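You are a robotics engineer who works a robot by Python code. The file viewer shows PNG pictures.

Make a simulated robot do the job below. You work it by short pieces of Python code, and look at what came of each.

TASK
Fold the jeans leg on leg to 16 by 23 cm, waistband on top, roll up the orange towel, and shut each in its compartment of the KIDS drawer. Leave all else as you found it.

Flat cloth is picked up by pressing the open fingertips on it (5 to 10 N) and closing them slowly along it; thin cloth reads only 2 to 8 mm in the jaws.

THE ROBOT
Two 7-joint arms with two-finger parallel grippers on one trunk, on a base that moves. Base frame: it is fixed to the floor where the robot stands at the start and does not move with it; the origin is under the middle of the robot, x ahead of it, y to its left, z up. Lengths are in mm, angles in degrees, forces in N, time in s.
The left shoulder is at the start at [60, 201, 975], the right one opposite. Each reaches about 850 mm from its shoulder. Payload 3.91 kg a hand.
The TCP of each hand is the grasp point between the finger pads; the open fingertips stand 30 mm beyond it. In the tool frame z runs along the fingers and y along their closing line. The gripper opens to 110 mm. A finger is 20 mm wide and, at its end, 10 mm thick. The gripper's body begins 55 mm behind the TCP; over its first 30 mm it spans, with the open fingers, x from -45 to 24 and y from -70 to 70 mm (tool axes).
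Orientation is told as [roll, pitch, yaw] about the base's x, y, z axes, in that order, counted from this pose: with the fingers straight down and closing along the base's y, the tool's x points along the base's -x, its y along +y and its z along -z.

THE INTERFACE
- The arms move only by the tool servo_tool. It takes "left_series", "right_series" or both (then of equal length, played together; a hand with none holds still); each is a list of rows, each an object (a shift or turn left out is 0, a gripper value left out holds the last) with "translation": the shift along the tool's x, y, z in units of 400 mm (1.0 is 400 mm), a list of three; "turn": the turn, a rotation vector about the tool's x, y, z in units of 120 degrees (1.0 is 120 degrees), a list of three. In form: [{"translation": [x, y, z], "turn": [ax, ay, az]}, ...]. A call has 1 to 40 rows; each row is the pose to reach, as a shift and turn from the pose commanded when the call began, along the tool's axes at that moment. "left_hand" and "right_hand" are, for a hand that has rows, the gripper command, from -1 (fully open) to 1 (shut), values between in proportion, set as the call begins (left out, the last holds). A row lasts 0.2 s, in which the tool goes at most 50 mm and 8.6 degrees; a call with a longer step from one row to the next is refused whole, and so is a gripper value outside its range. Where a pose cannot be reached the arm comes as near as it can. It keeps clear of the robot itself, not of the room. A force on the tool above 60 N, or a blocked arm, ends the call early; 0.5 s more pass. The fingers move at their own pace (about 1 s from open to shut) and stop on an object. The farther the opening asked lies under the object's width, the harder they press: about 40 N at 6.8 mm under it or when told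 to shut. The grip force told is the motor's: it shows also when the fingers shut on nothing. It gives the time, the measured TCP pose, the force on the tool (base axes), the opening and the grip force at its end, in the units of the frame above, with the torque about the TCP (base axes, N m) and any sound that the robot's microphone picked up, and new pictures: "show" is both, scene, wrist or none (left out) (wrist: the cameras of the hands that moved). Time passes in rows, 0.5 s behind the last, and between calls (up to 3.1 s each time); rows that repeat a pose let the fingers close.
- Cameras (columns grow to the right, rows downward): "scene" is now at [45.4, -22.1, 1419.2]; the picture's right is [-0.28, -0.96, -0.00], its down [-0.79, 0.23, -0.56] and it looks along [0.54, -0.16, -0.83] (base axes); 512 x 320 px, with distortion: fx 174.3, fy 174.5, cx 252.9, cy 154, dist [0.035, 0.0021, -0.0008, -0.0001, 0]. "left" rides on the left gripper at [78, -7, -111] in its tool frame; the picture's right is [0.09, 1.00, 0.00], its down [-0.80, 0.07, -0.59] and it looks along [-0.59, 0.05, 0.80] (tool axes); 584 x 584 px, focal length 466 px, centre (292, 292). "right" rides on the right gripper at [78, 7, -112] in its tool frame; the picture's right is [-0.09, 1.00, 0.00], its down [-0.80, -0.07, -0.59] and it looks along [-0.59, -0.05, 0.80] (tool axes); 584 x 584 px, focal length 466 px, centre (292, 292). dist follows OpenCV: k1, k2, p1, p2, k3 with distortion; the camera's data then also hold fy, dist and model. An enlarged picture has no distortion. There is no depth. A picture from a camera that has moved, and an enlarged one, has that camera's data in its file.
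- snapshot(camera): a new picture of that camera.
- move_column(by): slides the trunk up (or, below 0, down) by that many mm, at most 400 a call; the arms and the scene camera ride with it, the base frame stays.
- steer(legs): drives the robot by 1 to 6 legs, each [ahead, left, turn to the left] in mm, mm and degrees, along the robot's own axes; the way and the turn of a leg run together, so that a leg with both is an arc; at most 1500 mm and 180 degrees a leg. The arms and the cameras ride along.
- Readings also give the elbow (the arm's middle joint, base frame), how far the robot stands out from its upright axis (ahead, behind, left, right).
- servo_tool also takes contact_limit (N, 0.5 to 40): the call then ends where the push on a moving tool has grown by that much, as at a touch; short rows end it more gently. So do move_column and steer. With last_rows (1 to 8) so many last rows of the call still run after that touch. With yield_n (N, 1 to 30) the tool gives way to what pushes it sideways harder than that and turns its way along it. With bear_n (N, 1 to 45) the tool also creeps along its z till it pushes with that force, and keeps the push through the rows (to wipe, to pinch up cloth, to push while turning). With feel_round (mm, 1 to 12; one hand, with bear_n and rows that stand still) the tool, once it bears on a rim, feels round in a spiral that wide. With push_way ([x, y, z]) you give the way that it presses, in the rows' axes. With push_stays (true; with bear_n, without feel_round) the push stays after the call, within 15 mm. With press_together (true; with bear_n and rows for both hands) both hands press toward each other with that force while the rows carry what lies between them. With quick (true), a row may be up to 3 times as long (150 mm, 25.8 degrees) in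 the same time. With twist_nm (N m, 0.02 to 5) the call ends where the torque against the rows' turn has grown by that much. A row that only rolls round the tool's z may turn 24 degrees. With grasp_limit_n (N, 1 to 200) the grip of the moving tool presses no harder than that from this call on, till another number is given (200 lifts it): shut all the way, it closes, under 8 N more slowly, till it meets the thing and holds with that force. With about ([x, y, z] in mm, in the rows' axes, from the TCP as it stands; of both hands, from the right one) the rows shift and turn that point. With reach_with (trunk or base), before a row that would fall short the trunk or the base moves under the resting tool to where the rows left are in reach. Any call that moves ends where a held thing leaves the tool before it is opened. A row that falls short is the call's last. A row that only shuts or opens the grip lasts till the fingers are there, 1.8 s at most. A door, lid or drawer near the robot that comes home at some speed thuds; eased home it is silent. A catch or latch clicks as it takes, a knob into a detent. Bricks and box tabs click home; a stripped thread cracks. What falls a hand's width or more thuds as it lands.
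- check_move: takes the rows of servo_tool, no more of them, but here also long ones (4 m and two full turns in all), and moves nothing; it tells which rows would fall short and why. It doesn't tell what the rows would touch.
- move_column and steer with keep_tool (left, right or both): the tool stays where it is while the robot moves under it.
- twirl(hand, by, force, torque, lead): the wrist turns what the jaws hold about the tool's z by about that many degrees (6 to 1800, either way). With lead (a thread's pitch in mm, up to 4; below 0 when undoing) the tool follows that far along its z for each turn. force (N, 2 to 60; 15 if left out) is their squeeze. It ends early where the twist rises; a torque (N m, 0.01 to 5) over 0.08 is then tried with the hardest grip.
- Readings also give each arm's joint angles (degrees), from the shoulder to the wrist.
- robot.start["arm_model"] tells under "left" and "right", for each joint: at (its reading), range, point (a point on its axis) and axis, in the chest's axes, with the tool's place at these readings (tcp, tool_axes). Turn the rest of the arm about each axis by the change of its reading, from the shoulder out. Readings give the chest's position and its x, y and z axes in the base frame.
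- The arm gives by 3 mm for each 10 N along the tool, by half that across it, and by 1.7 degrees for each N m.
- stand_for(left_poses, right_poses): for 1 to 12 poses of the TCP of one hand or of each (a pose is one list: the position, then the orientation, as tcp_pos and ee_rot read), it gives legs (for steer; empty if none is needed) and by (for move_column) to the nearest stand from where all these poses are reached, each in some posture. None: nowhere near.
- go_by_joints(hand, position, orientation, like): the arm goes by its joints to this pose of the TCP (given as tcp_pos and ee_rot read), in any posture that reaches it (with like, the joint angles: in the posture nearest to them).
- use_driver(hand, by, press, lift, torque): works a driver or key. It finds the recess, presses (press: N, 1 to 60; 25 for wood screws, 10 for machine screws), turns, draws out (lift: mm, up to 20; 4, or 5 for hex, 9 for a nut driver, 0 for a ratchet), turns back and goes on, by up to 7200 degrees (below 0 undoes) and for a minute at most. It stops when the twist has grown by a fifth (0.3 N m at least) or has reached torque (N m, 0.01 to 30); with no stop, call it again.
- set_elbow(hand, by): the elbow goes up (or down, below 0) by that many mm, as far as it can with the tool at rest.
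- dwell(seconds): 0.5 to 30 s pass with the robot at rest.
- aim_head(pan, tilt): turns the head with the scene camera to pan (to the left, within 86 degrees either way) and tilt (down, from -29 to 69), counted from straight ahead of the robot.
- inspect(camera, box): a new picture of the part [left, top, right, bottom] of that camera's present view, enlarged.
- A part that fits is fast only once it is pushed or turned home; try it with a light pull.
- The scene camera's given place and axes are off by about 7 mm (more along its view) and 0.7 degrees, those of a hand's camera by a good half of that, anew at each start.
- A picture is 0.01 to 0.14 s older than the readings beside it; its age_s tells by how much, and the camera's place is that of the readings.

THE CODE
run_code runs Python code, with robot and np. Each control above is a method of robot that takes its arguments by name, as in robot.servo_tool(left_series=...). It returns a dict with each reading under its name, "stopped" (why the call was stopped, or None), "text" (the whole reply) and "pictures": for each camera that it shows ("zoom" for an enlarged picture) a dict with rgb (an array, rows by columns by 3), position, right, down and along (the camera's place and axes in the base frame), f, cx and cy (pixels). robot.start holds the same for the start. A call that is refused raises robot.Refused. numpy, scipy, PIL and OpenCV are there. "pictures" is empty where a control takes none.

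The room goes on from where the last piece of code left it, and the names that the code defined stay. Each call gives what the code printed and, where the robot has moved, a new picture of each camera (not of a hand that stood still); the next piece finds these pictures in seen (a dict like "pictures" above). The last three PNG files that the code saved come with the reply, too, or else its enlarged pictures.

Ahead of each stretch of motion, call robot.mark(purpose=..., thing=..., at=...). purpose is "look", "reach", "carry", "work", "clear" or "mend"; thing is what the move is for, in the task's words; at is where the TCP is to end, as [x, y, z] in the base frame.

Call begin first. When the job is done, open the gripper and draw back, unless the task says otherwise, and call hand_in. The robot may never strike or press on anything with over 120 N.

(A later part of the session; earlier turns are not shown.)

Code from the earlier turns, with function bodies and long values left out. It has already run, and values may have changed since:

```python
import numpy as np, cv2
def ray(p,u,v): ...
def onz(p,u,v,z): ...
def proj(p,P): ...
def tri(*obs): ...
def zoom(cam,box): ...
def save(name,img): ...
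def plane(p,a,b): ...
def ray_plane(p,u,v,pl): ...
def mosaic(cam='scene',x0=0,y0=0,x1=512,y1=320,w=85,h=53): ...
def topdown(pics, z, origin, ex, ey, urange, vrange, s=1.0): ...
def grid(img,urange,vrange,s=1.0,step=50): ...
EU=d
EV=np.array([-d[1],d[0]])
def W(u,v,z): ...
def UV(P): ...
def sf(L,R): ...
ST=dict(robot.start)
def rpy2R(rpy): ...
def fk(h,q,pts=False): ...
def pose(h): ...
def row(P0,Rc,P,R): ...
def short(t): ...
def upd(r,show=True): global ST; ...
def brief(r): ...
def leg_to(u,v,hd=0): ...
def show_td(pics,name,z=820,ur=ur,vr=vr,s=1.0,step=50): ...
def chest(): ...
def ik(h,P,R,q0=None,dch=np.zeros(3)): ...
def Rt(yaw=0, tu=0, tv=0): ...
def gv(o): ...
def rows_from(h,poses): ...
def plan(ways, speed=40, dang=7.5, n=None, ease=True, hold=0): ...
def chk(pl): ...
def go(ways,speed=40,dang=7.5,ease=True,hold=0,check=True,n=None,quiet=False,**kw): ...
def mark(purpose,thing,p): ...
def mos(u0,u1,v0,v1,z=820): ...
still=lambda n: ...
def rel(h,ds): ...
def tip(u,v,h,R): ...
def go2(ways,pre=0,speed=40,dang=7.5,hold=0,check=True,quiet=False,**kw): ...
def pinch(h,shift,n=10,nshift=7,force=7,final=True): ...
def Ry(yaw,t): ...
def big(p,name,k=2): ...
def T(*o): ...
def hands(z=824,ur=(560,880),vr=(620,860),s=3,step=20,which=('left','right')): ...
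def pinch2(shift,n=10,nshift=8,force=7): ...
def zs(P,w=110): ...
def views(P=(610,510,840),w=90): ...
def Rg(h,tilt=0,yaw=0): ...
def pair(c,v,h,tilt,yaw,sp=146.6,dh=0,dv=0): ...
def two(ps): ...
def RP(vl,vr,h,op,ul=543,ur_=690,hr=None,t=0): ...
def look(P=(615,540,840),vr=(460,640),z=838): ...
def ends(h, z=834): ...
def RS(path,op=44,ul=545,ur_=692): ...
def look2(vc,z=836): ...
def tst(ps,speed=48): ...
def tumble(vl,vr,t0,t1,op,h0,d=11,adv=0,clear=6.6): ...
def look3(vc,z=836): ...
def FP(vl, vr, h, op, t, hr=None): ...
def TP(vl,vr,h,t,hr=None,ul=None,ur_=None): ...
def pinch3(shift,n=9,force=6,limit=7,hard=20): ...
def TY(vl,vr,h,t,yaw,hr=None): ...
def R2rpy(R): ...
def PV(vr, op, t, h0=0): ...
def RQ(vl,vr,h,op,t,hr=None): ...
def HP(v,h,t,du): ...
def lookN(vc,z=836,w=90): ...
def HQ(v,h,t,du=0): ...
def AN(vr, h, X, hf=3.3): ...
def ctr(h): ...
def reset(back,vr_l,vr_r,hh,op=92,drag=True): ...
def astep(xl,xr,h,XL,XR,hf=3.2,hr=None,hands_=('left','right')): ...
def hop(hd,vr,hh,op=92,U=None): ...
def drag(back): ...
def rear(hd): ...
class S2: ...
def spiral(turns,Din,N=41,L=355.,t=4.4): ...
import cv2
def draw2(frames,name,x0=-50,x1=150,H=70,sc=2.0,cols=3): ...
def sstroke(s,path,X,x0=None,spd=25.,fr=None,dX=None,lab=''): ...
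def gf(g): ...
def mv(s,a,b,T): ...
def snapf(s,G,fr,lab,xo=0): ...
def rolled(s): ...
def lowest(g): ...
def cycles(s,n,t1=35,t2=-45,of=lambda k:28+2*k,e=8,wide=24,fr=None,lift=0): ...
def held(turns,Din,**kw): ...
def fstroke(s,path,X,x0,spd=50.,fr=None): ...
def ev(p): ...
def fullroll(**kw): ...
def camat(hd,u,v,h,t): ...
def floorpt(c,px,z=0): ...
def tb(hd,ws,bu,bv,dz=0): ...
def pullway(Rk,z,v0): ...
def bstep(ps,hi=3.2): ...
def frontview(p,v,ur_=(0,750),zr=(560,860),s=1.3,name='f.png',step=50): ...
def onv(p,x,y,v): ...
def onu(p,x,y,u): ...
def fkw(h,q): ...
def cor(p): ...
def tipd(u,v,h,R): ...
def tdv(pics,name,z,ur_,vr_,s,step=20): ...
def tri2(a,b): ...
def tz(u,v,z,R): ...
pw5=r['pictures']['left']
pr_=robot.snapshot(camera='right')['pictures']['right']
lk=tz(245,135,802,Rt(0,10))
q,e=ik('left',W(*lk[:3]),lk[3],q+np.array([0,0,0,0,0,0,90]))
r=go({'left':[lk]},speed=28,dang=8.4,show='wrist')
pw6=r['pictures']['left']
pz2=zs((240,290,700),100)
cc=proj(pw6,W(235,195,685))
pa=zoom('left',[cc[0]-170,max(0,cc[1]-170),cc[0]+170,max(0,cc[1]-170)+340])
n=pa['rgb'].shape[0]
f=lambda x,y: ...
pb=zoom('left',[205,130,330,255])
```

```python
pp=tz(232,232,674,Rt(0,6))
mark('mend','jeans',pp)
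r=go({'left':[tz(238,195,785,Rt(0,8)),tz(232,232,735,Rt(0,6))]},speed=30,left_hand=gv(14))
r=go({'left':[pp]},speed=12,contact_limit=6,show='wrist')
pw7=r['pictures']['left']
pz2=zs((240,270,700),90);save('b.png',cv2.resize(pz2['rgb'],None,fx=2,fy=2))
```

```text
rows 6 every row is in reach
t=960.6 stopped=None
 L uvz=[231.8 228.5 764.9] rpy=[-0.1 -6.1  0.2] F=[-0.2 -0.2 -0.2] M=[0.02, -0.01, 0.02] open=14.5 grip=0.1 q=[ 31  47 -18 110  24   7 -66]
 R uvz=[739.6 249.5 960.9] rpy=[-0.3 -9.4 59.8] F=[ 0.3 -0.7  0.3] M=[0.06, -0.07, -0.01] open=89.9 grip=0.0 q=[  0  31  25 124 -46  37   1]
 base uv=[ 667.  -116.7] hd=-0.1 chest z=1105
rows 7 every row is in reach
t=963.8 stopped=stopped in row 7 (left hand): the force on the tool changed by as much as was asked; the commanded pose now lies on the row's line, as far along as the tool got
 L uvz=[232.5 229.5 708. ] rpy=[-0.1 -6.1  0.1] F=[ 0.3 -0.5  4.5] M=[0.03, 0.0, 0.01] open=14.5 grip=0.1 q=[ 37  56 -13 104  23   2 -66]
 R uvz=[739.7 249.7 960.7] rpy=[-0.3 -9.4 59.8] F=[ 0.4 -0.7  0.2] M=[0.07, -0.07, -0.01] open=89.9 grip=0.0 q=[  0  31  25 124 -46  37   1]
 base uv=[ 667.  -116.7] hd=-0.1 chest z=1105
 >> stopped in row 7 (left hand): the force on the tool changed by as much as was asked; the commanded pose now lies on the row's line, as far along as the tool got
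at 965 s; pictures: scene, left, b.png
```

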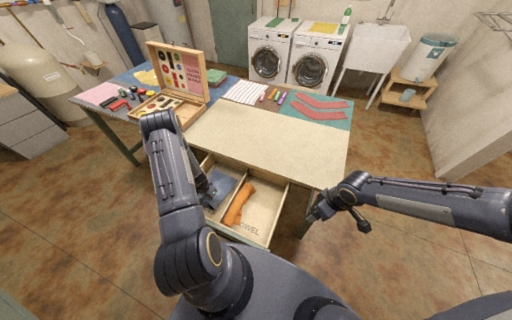

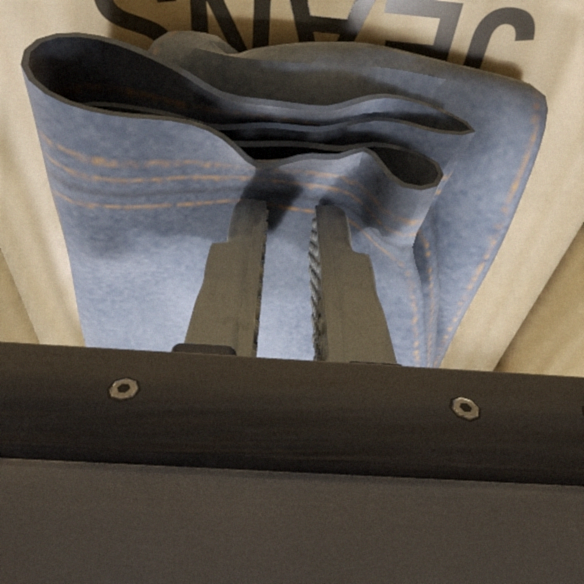

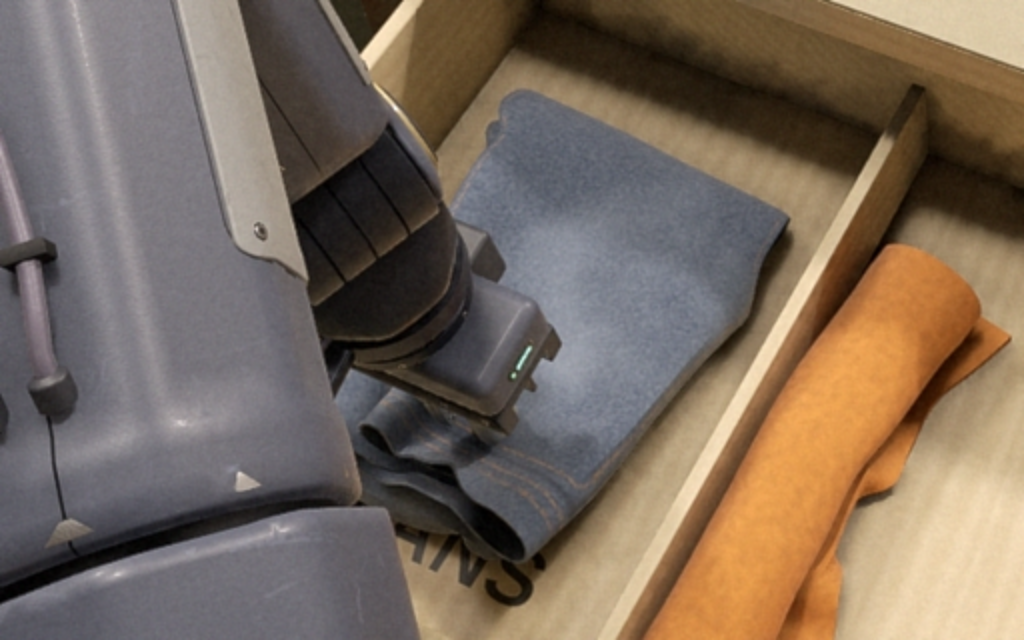

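```python
pb=zoom('left',[60,0,320,260]);save('a.png',cv2.resize(np.clip(pb['rgb'][::-1,::-1]*1.6,0,255).astype(np.uint8),None,fx=1.6,fy=1.6))
tdv([pw7],'c.png',675,(120,340),(130,300),4,20)
pb2=zs((245,200,680),45);save('b.png',cv2.resize(np.clip(pb2['rgb']*1.4,0,255).astype(np.uint8),None,fx=2,fy=2))
```

```text
at 965 s; pictures: a.png, c.png, b.png
```

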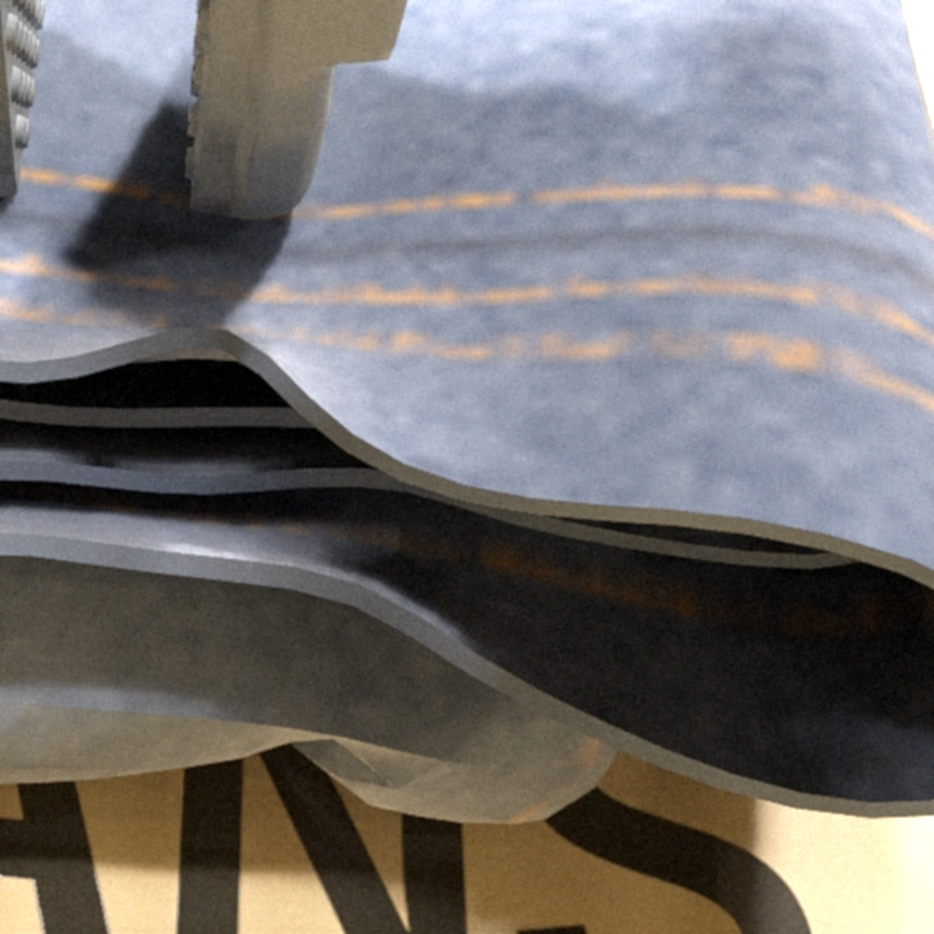

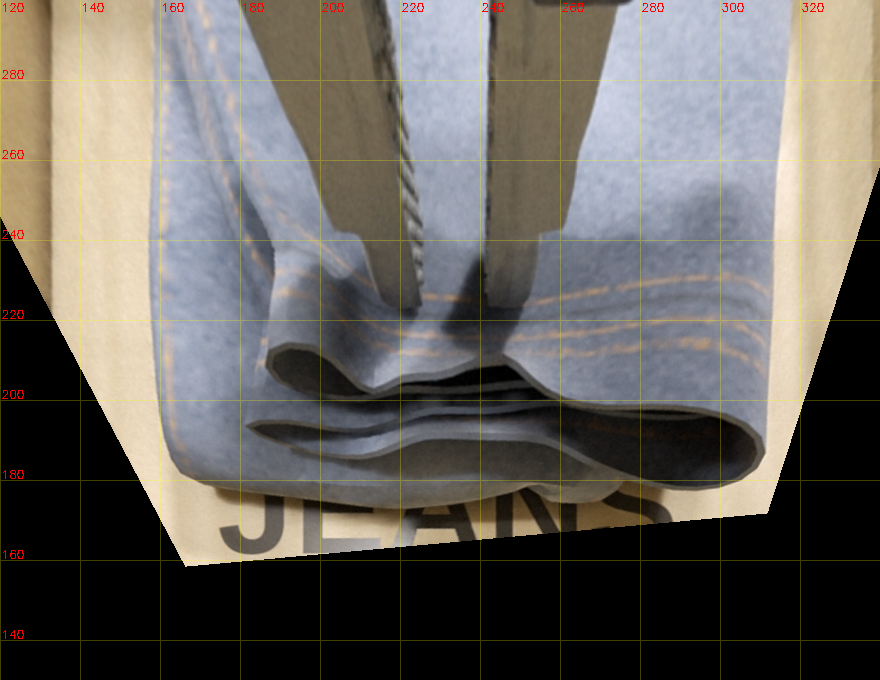

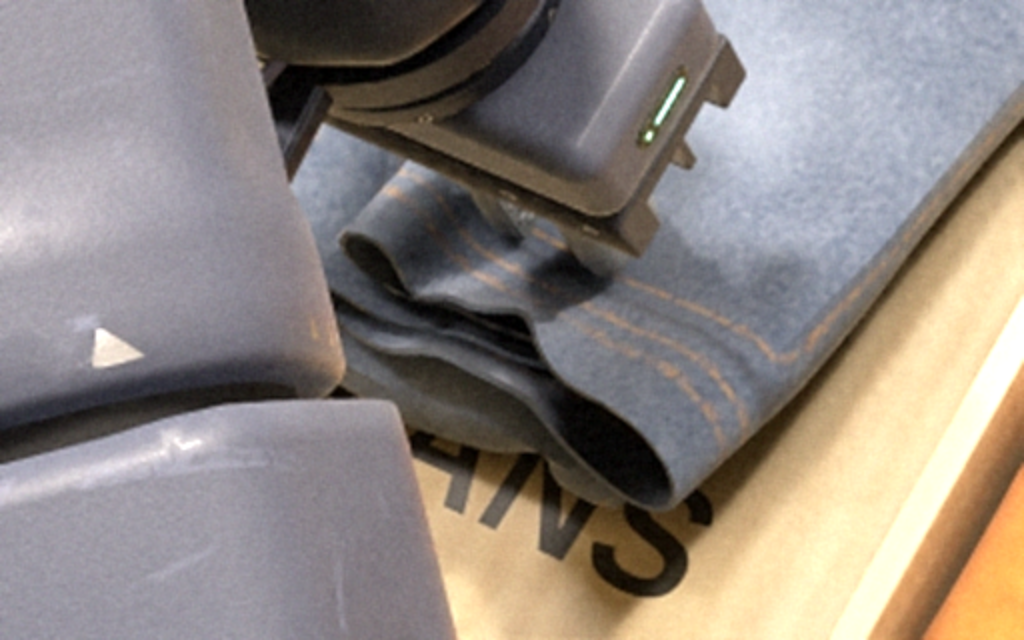

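```python
lk=tz(240,170,785,Rt(0,10))
mark('clear','jeans',lk)
r=go({'left':[tz(232,230,722,Rt(0,6)),lk]},speed=22,show='wrist')
pw8=r['pictures']['left']
pz2=zs((240,290,700),100);save('b.png',cv2.resize(pz2['rgb'],None,fx=2,fy=2))
cc=proj(pw8,W(235,205,685));print(cc)
pa=zoom('left',[cc[0]-170,max(0,cc[1]-170),cc[0]+170,max(0,cc[1]-170)+340]);save('a.png',cv2.resize(pa['rgb'][::-1,::-1],None,fx=1.6,fy=1.6))
```

```text
rows 8 every row is in reach
t=967.4 stopped=None
 L uvz=[239.6 164.2 812.8] rpy=[ 0.4 -9.8 -0.3] F=[-0.3 -0.1 -0.2] M=[0.0, -0.02, 0.01] open=14.5 grip=0.1 q=[ 46  34  -8 125  17   0 -70]
 R uvz=[739.6 249.7 960.9] rpy=[-0.3 -9.3 59.8] F=[ 0.2 -0.5  0.3] M=[0.04, -0.07, 0.0] open=89.9 grip=0.0 q=[  0  31  25 124 -46  37   1]
 base uv=[ 667.  -116.7] hd=-0.1 chest z=1105
[295.5 169.1]
at 967 s; pictures: scene, left, b.png, a.png
```

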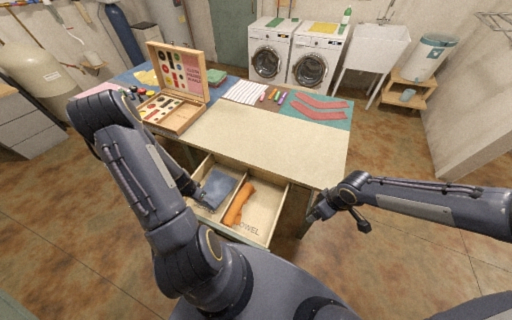

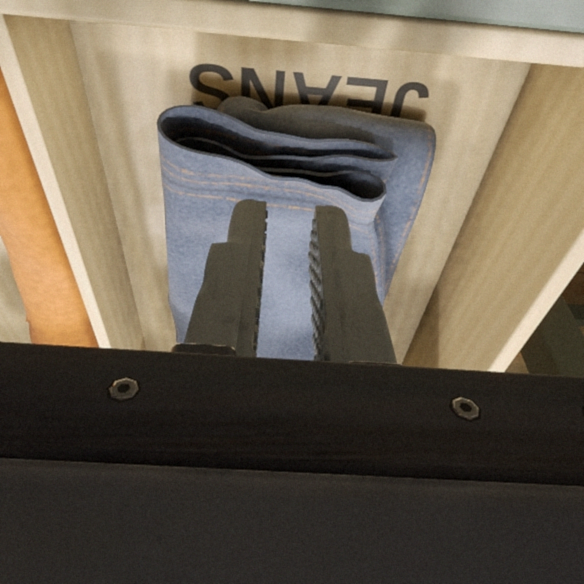

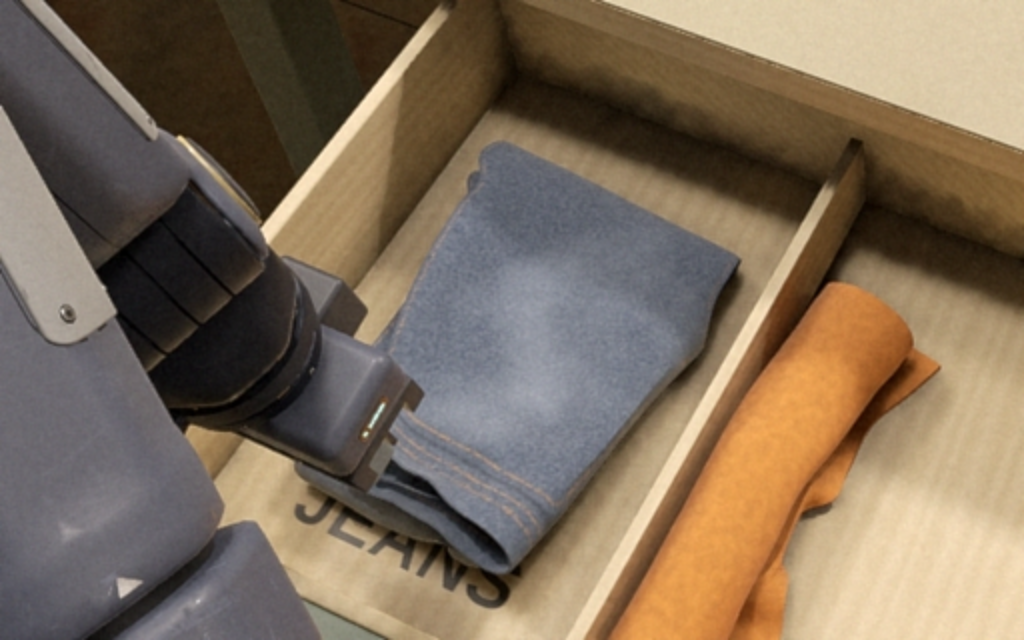

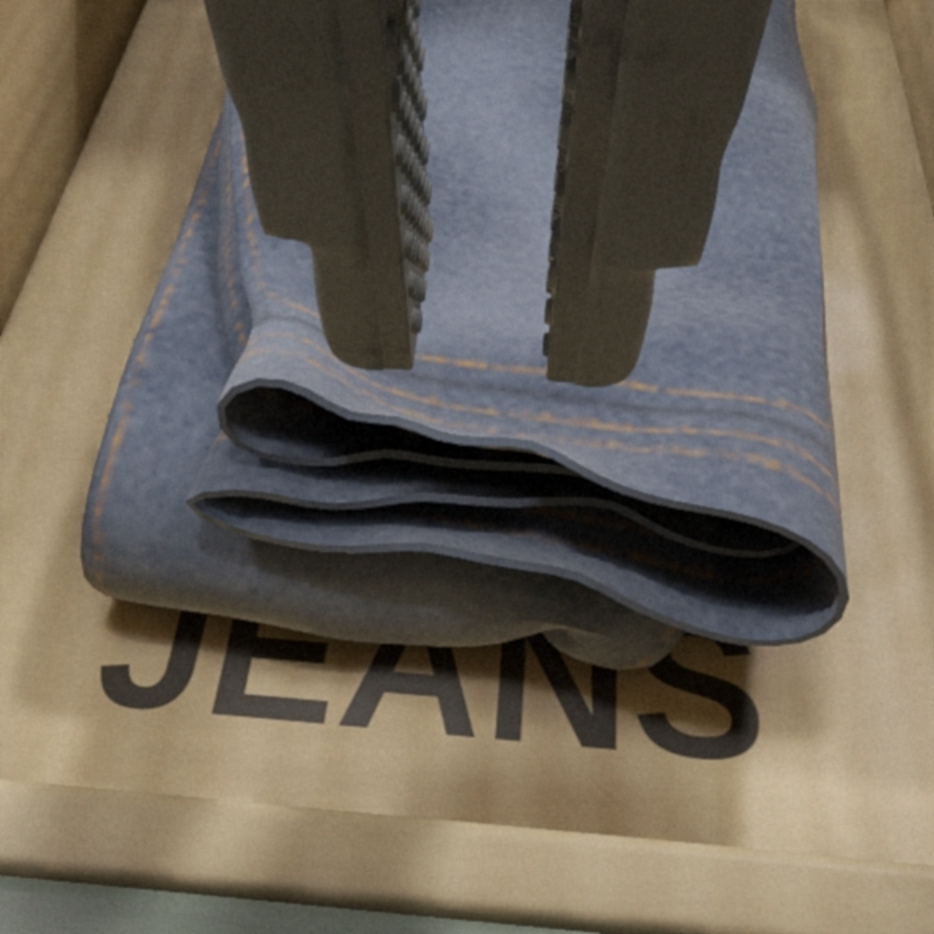

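```python
c=cor(pz2);n=pa['rgb'].shape[0]
print('wb right',tri2((pa,*f(838,600)),(c,510/2,562/2)))
print('stitch right',tri2((pa,*f(820,425)),(c,557/2,508/2)))
print('kink',tri2((pa,*f(545,447)),(c,437/2,484/2)))
print('fold left',tri2((pa,*f(88,578)),(c,296/2,468/2)))
print('N floor',tri2((pa,*f(497,740)),(c,410/2,575/2)))
tdv([c],'c.png',680,(90,400),(90,480),2.4,20)
pts=np.array([(487,145),(500,141),(738,258),(740,264),(716,300),(705,348),(640,418),(560,515),(512,572),(480,565),(440,545),(390,527),(296,470),(385,335),(425,262),(468,190),(468,178),(480,160)])/2
Q=np.array([UV(onz(c,x,y,678))[:2] for x,y in pts],np.float32)
print(Q.round(0));print(cv2.minAreaRect(Q))
```

```text
wb right (array([302.8, 176.7, 696.1]), np.float64(2.3))
stitch right (array([305.9, 214.1, 690.6]), np.float64(6.2))
kink (array([251.3, 193.3, 709.3]), np.float64(4.6))
fold left (array([165.8, 178.4, 678.6]), np.float64(1.5))
N floor (array([245.3, 160.9, 659.8]), np.float64(4.3))
[[145. 395.]
 [150. 401.]
 [319. 387.]
 [321. 384.]
 [320. 357.]
 [329. 328.]
 [317. 277.]
 [306. 213.]
 [300. 177.]
 [283. 173.]
 [259. 174.]
 [230. 171.]
 [167. 177.]
 [163. 263.]
 [157. 311.]
 [152. 363.]
 [147. 370.]
 [147. 384.]]
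((230.09368896484375, 282.70745849609375), (222.18582153320312, 189.1357879638672), 85.23347473144531)
at 967 s; pictures: c.png
```

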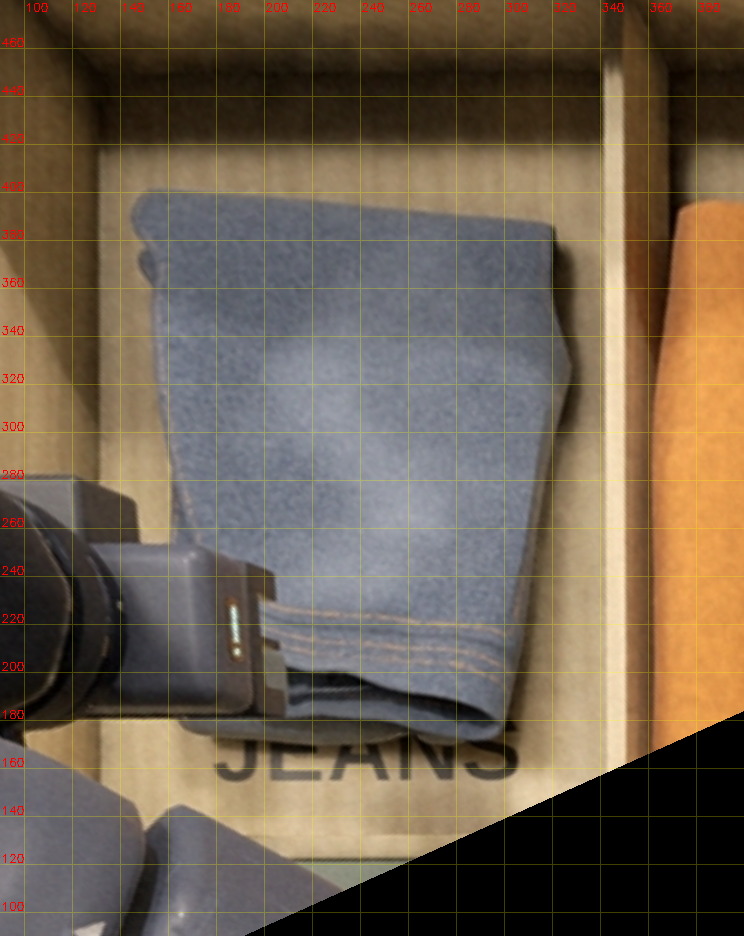

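```python
kn=(354,60.5,699,Rt(0,45))
mark('reach','KIDS drawer',kn)
r=go({'left':[(300,80,818,Rt(0,28)),(346,32,772,Rt(0,42)),(354,32,728,Rt(0,45))]},speed=36,left_hand=gv(56),show='wrist')
pw9=r['pictures']['left']
print(proj(pw9,W(355,75,683)))
pz2=zs((350,280,700),130);save('b.png',cv2.resize(pz2['rgb'],None,fx=2,fy=2))
```

```text
rows 8 every row is in reach
t=969.5 stopped=None
 L uvz=[354.9  31.9 728.7] rpy=[ -0.2 -45.1   0.3] F=[ 0.3 -0.5 -0.1] M=[0.04, -0.04, 0.03] open=56.0 grip=0.0 q=[115  72   6 133 -69 -46 -62]
 R uvz=[739.5 249.2 960.9] rpy=[-0.3 -9.4 59.8] F=[ 0.2 -0.7  0.3] M=[0.04, -0.1, 0.0] open=89.9 grip=0.0 q=[  0  31  26 123 -46  37   1]
 base uv=[ 667.  -116.7] hd=-0.1 chest z=1105
[292.1 187.1]
at 970 s; pictures: scene, left, b.png
```

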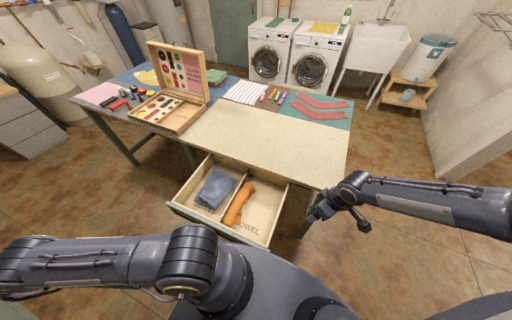

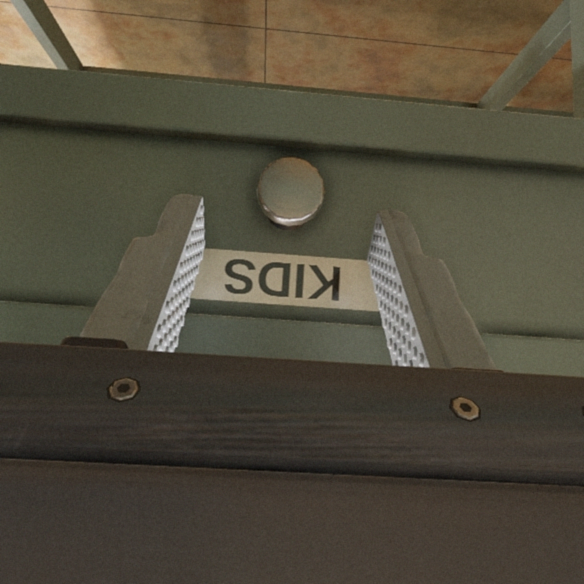

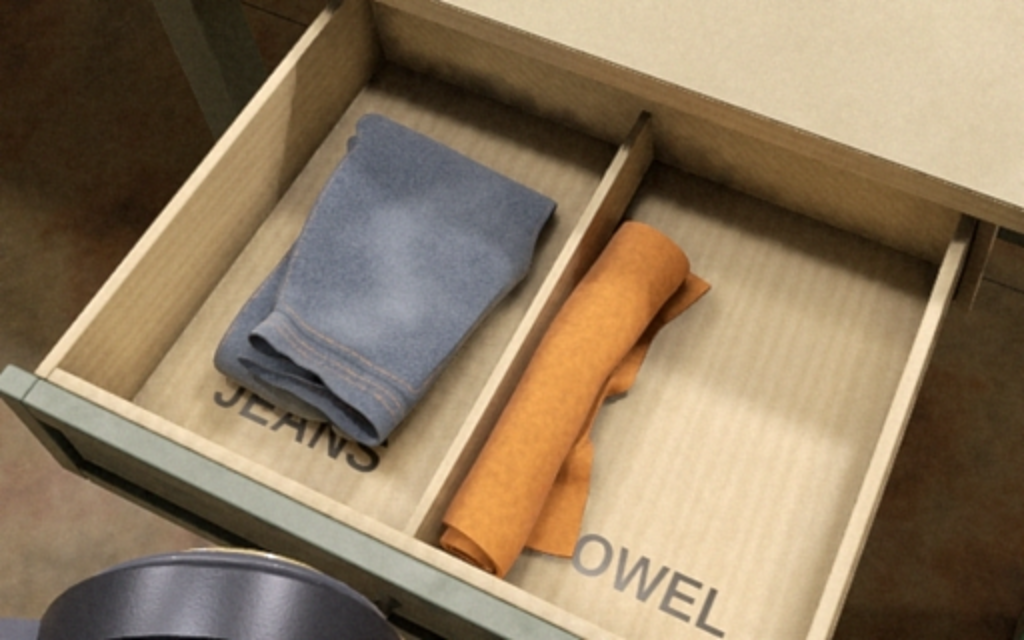

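```python
r=go({'left':[kn]},speed=20,contact_limit=6)
if r['stopped'] is None:
    r=upd(robot.servo_tool(left_series=still(1),left_hand=1,show='wrist'))
    P,R=pose('left');u0,v0,z0=UV(P)
    pl=plan({'left':[(u0+1.5,v0+325,z0,R)]},speed=24);chk(pl)
```

```text
rows 4 every row is in reach
t=971.5 stopped=None
 L uvz=[353.9  60.5 698.5] rpy=[ -0.3 -45.    0.3] F=[-0.4 -0.1  0.1] M=[-0.02, 0.0, -0.03] open=56.0 grip=0.1 q=[107  78   6 128 -61 -50 -62]
 R uvz=[739.5 249.5 960.9] rpy=[-0.3 -9.4 59.8] F=[ 0.2 -0.5  0.1] M=[0.03, -0.06, -0.01] open=89.9 grip=0.2 q=[  0  31  26 123 -46  37   1]
 base uv=[ 667.  -116.7] hd=-0.1 chest z=1105
t=972.5 stopped=None
 L uvz=[354.1  59.9 699.2] rpy=[ -0.5 -44.9   0.4] F=[ 0.5 -1.6  2. ] M=[-0.02, -0.01, -0.03] open=27.3 grip=40.4 q=[107  78   6 128 -62 -49 -62]
 R uvz=[739.7 249.3 960.9] rpy=[-0.3 -9.4 59.8] F=[ 0.2 -0.5  0.1] M=[0.03, -0.05, 0.0] open=89.9 grip=0.2 q=[  0  31  26 123 -46  37   1]
 base uv=[ 667.  -116.7] hd=-0.1 chest z=1105
rows 15 every row is in reach
at 973 s; pictures: scene, left
```

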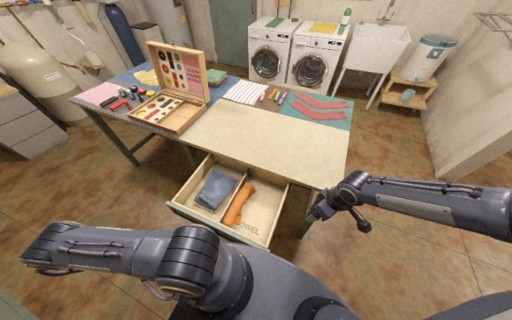

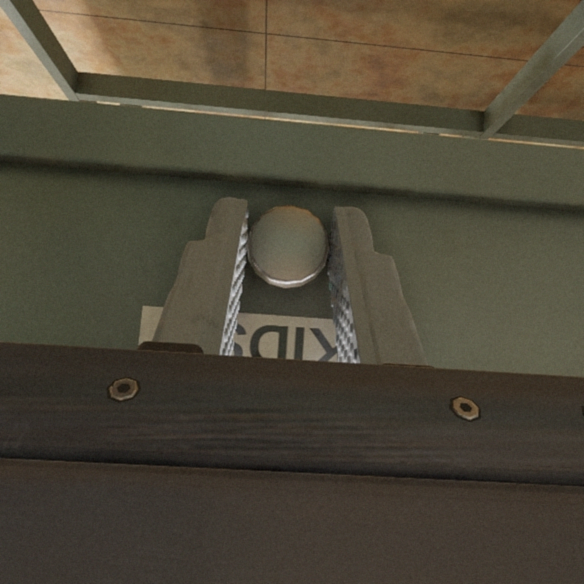

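```python
mark('work','KIDS drawer',(355.6,401,699))
st=np.array([5,11,17,22]+[25]*9+[20,14,8],float);d=np.cumsum(st);print(d[-1])
rows=rel('left',[(1.5*x/341,x,0) for x in d])
r=upd(robot.servo_tool(left_series=rows,yield_n=10,show='wrist'))
print(r['text'][-400:])
```

```text
322.0
t=976.1 stopped=None
 L uvz=[355.4 379.1 699.4] rpy=[ -0.4 -44.3   0.4] F=[-1.6 -9.5  4.4] M=[-0.03, 0.24, 0.03] open=27.3 grip=39.6 q=[ 57  77  27 103  -4 -38 -64]
 R uvz=[739.7 249.7 960.9] rpy=[-0.3 -9.4 59.8] F=[ 0.4 -0.4  0.1] M=[0.06, -0.04, 0.0] open=89.9 grip=0.0 q=[  0  31  26 123 -46  37   1]
 base uv=[ 667.  -116.7] hd=-0.1 chest z=1105
37.3, 1.3]
right_elbow: [421.0, -878.0, 1377.0]
left joints allow a turn about the tool's z of: [240.0, -320.0]
trunk travel left (down, up): [-550.0, 40.0]
robot x, y, heading: [102.2, -669.4, 18.5]
stands out: [520.0, 290.0, 570.0, 370.0]
chest position: [103.7, -667.7, 1105.1]
chest axes: [[0.9477, 0.3193, -0.0009], [-0.3193, 0.9477, -0.0007], [0.0007, 0.0009, 1.0]]
head pan, tilt: [24.1, 49.9]
at 976 s; pictures: scene, left
```

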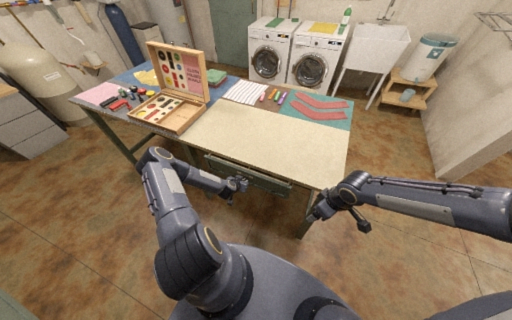

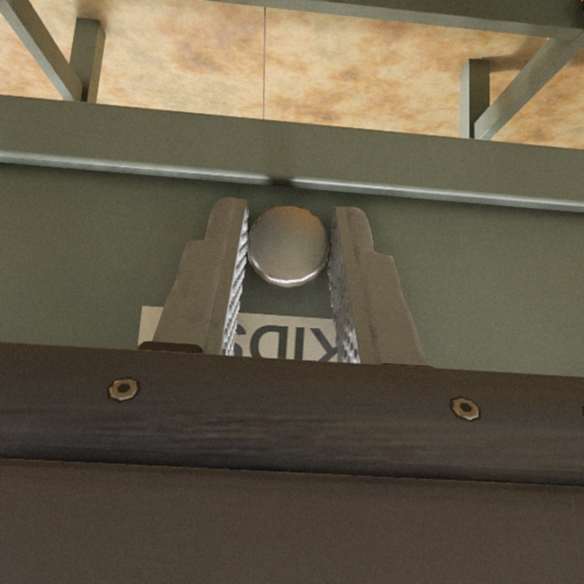

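```python
rows=rel('left',[(0,x,0) for x in (5,10,14,18,21,24,26)])
r=upd(robot.servo_tool(left_series=rows,contact_limit=12,show='wrist'))
import re
print([l for l in r['text'].split('\n') if 'sound' in l.lower() or 'heard' in l.lower()])
pz2=zs((350,420,760),100);save('b.png',cv2.resize(pz2['rgb'],None,fx=2,fy=2))
```

```text
t=977.7 stopped=None
 L uvz=[355.5 400.6 699.4] rpy=[ -0.4 -44.3   0.4] F=[ -1.9 -19.    2.1] M=[0.04, 0.05, 0.0] open=27.3 grip=39.6 q=[ 54  77  27 100  -2 -36 -64]
 R uvz=[739.3 249.  961.2] rpy=[-0.3 -9.4 59.8] F=[ 0.2 -0.5  0.2] M=[0.04, -0.06, 0.0] open=89.9 grip=0.2 q=[  0  31  26 123 -46  37   1]
 base uv=[ 667.  -116.8] hd=-0.1 chest z=1105
 >> heard: thud
['heard: thud']
at 978 s; pictures: scene, left, b.png
```

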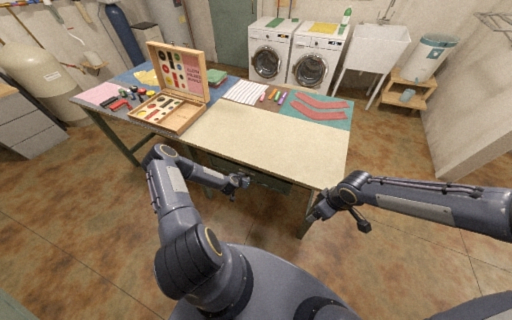

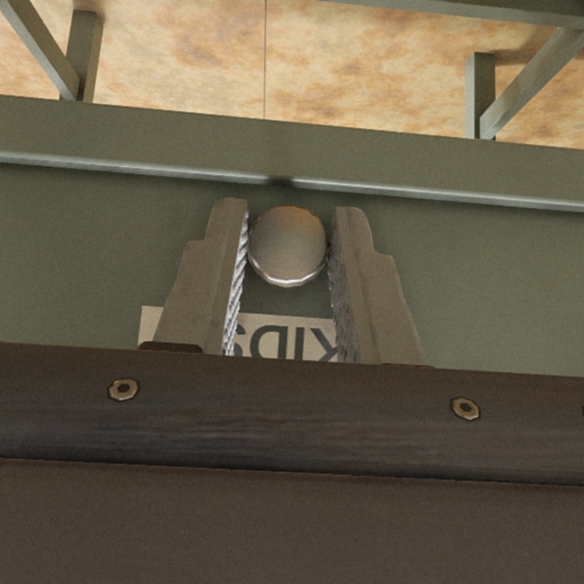

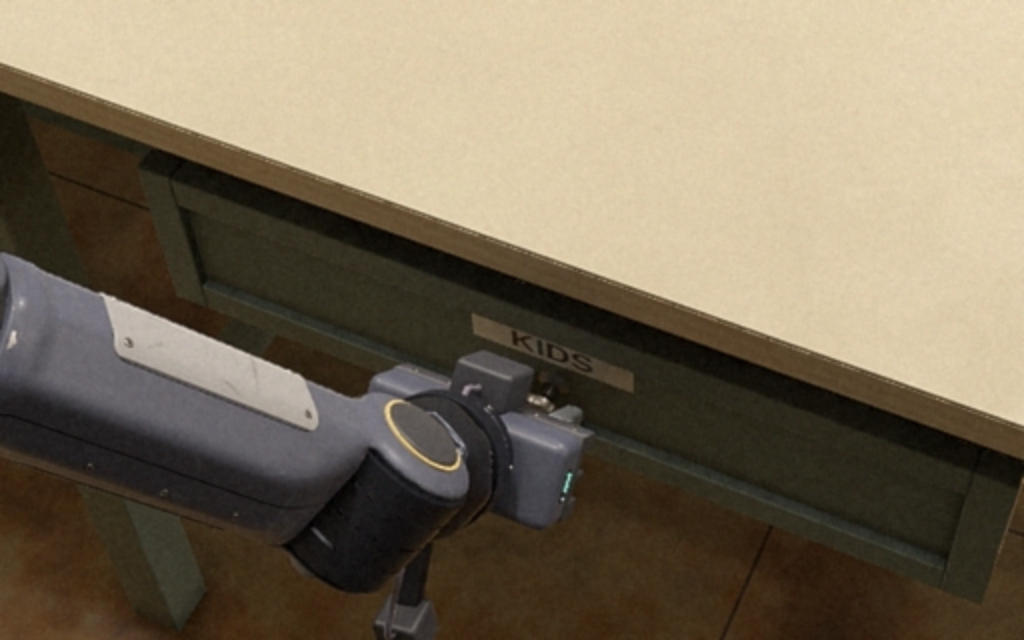

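```python
end=(345,255,790,Rt(0,42))
mark('clear','KIDS drawer',end)
pl=plan({'left':[(355,372,712,Rt(0,45)),end]},speed=34)
pl['left_series']=still(2)+pl['left_series']
if chk(pl): r=upd(robot.servo_tool(**pl,left_hand=gv(90),show='both'))
pwf=r['pictures']['left']
ps=robot.snapshot(camera='scene')['pictures']['scene'];big(ps,'a.png',2)
pz2=zs((350,420,760),110);save('b.png',cv2.resize(pz2['rgb'],None,fx=2,fy=2))
save('c.png',cv2.resize(robot.start['pictures']['scene']['rgb'],None,fx=2,fy=2,interpolation=cv2.INTER_CUBIC))
```

```text
rows 9 every row is in reach
t=982.2 stopped=None
 L uvz=[345.  262.8 788.1] rpy=[  0.1 -42.7  -0.4] F=[-0.1 -0.1  0. ] M=[0.01, 0.0, 0.0] open=89.9 grip=0.1 q=[ 69  60  27 131  -9 -45 -62]
 R uvz=[739.6 249.7 960.8] rpy=[-0.3 -9.3 59.8] F=[ 0.1 -0.7 -0.1] M=[0.03, -0.09, 0.0] open=89.9 grip=0.0 q=[  0  31  26 124 -46  37   1]
 base uv=[ 667.  -116.7] hd=-0.1 chest z=1105
at 982 s; pictures: scene, left, a.png, b.png, c.png
```

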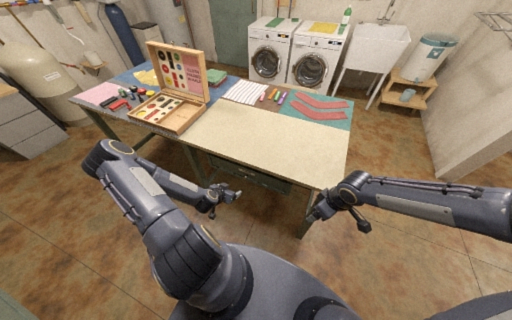

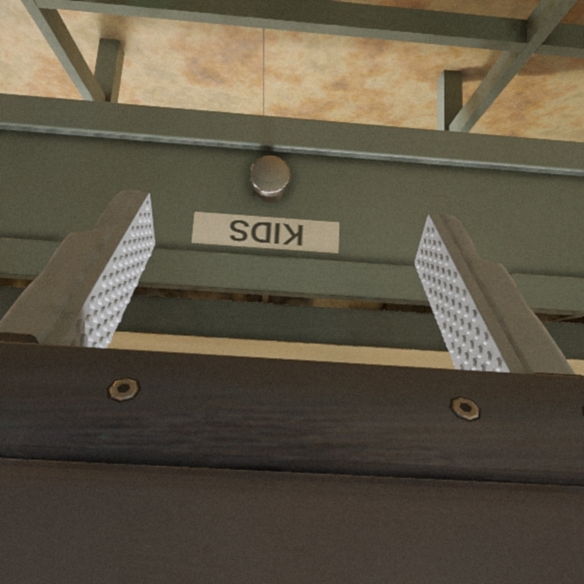

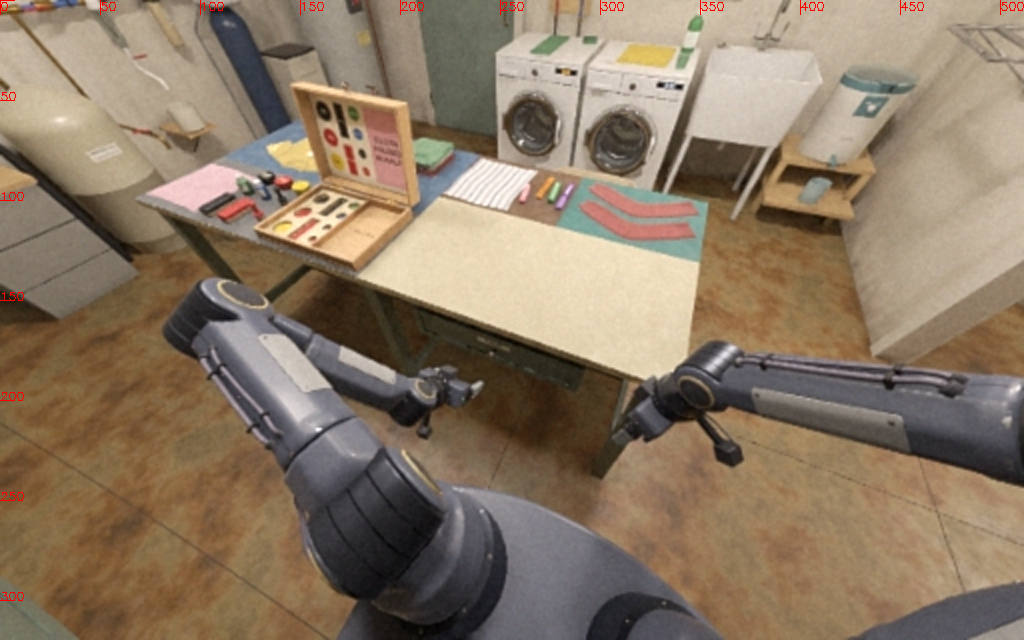

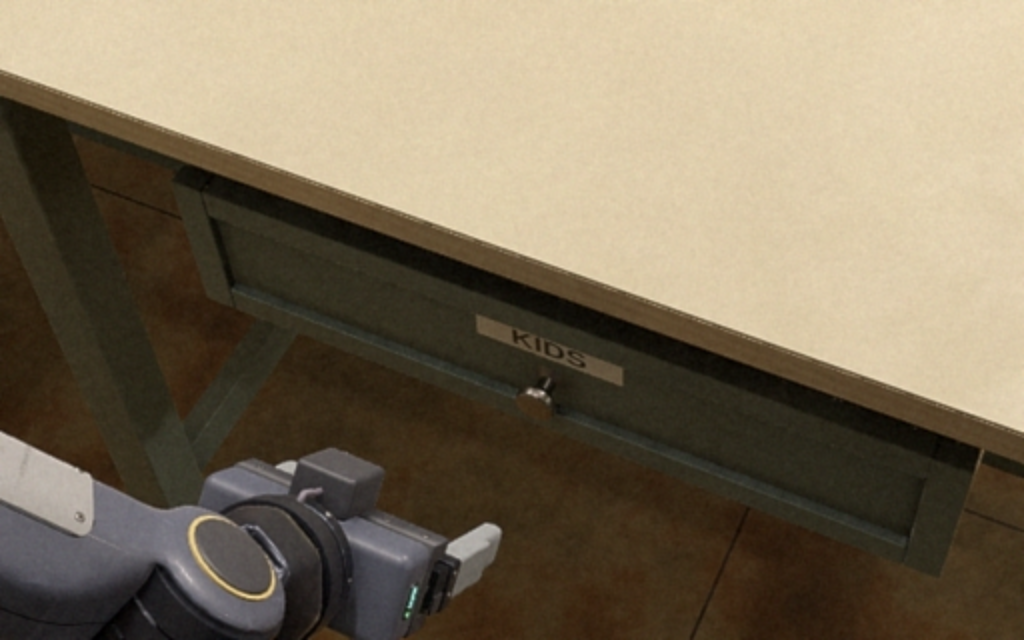

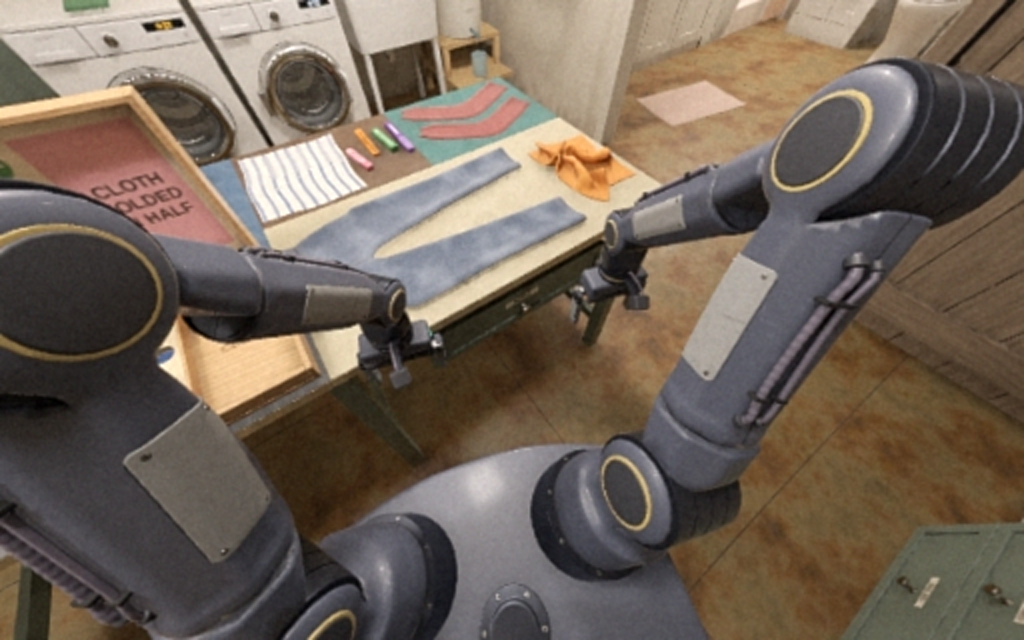

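```python
print('knob',tri2((pwf,270,175),(cor(pz2),534/2,402/2)), 'size-based', 27*466/41., np.linalg.norm(W(356.6,416,683)-np.array(pwf['position'])), proj(pwf,W(356.6,416,683)))
s0=robot.start['pictures']['scene']
pzz=zs((250,1000,820),260)
a=grid(topdown([s0],820,(0,0),EU,EV,(-450,880),(400,1250),0.75),(-450,880),(400,1250),0.75,100)
b=grid(topdown([cor(ps)],820,(0,0),EU,EV,(-450,880),(400,1250),0.75),(-450,880),(400,1250),0.75,100)
save('a.png',np.vstack([np.array(a),np.array(b)]))
```

```text
knob (array([356.1, 415.6, 684.5]), np.float64(0.9)) size-based 306.8780487804878 315.92966180472365 [269.9 173.4]
at 982 s; pictures: a.png
```

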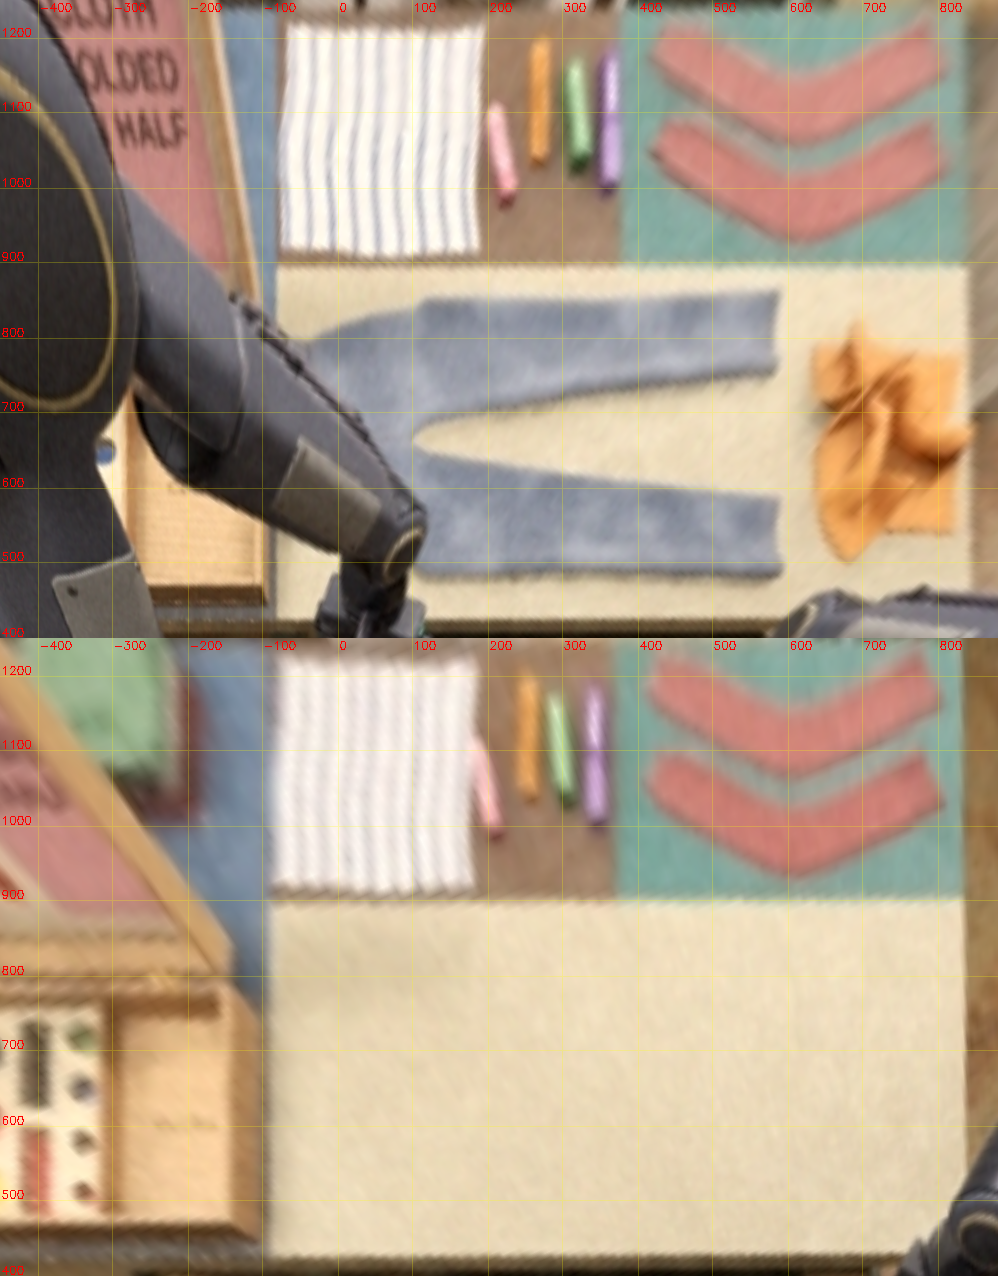

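Request:
hand_in()

```text
Handed in.
```

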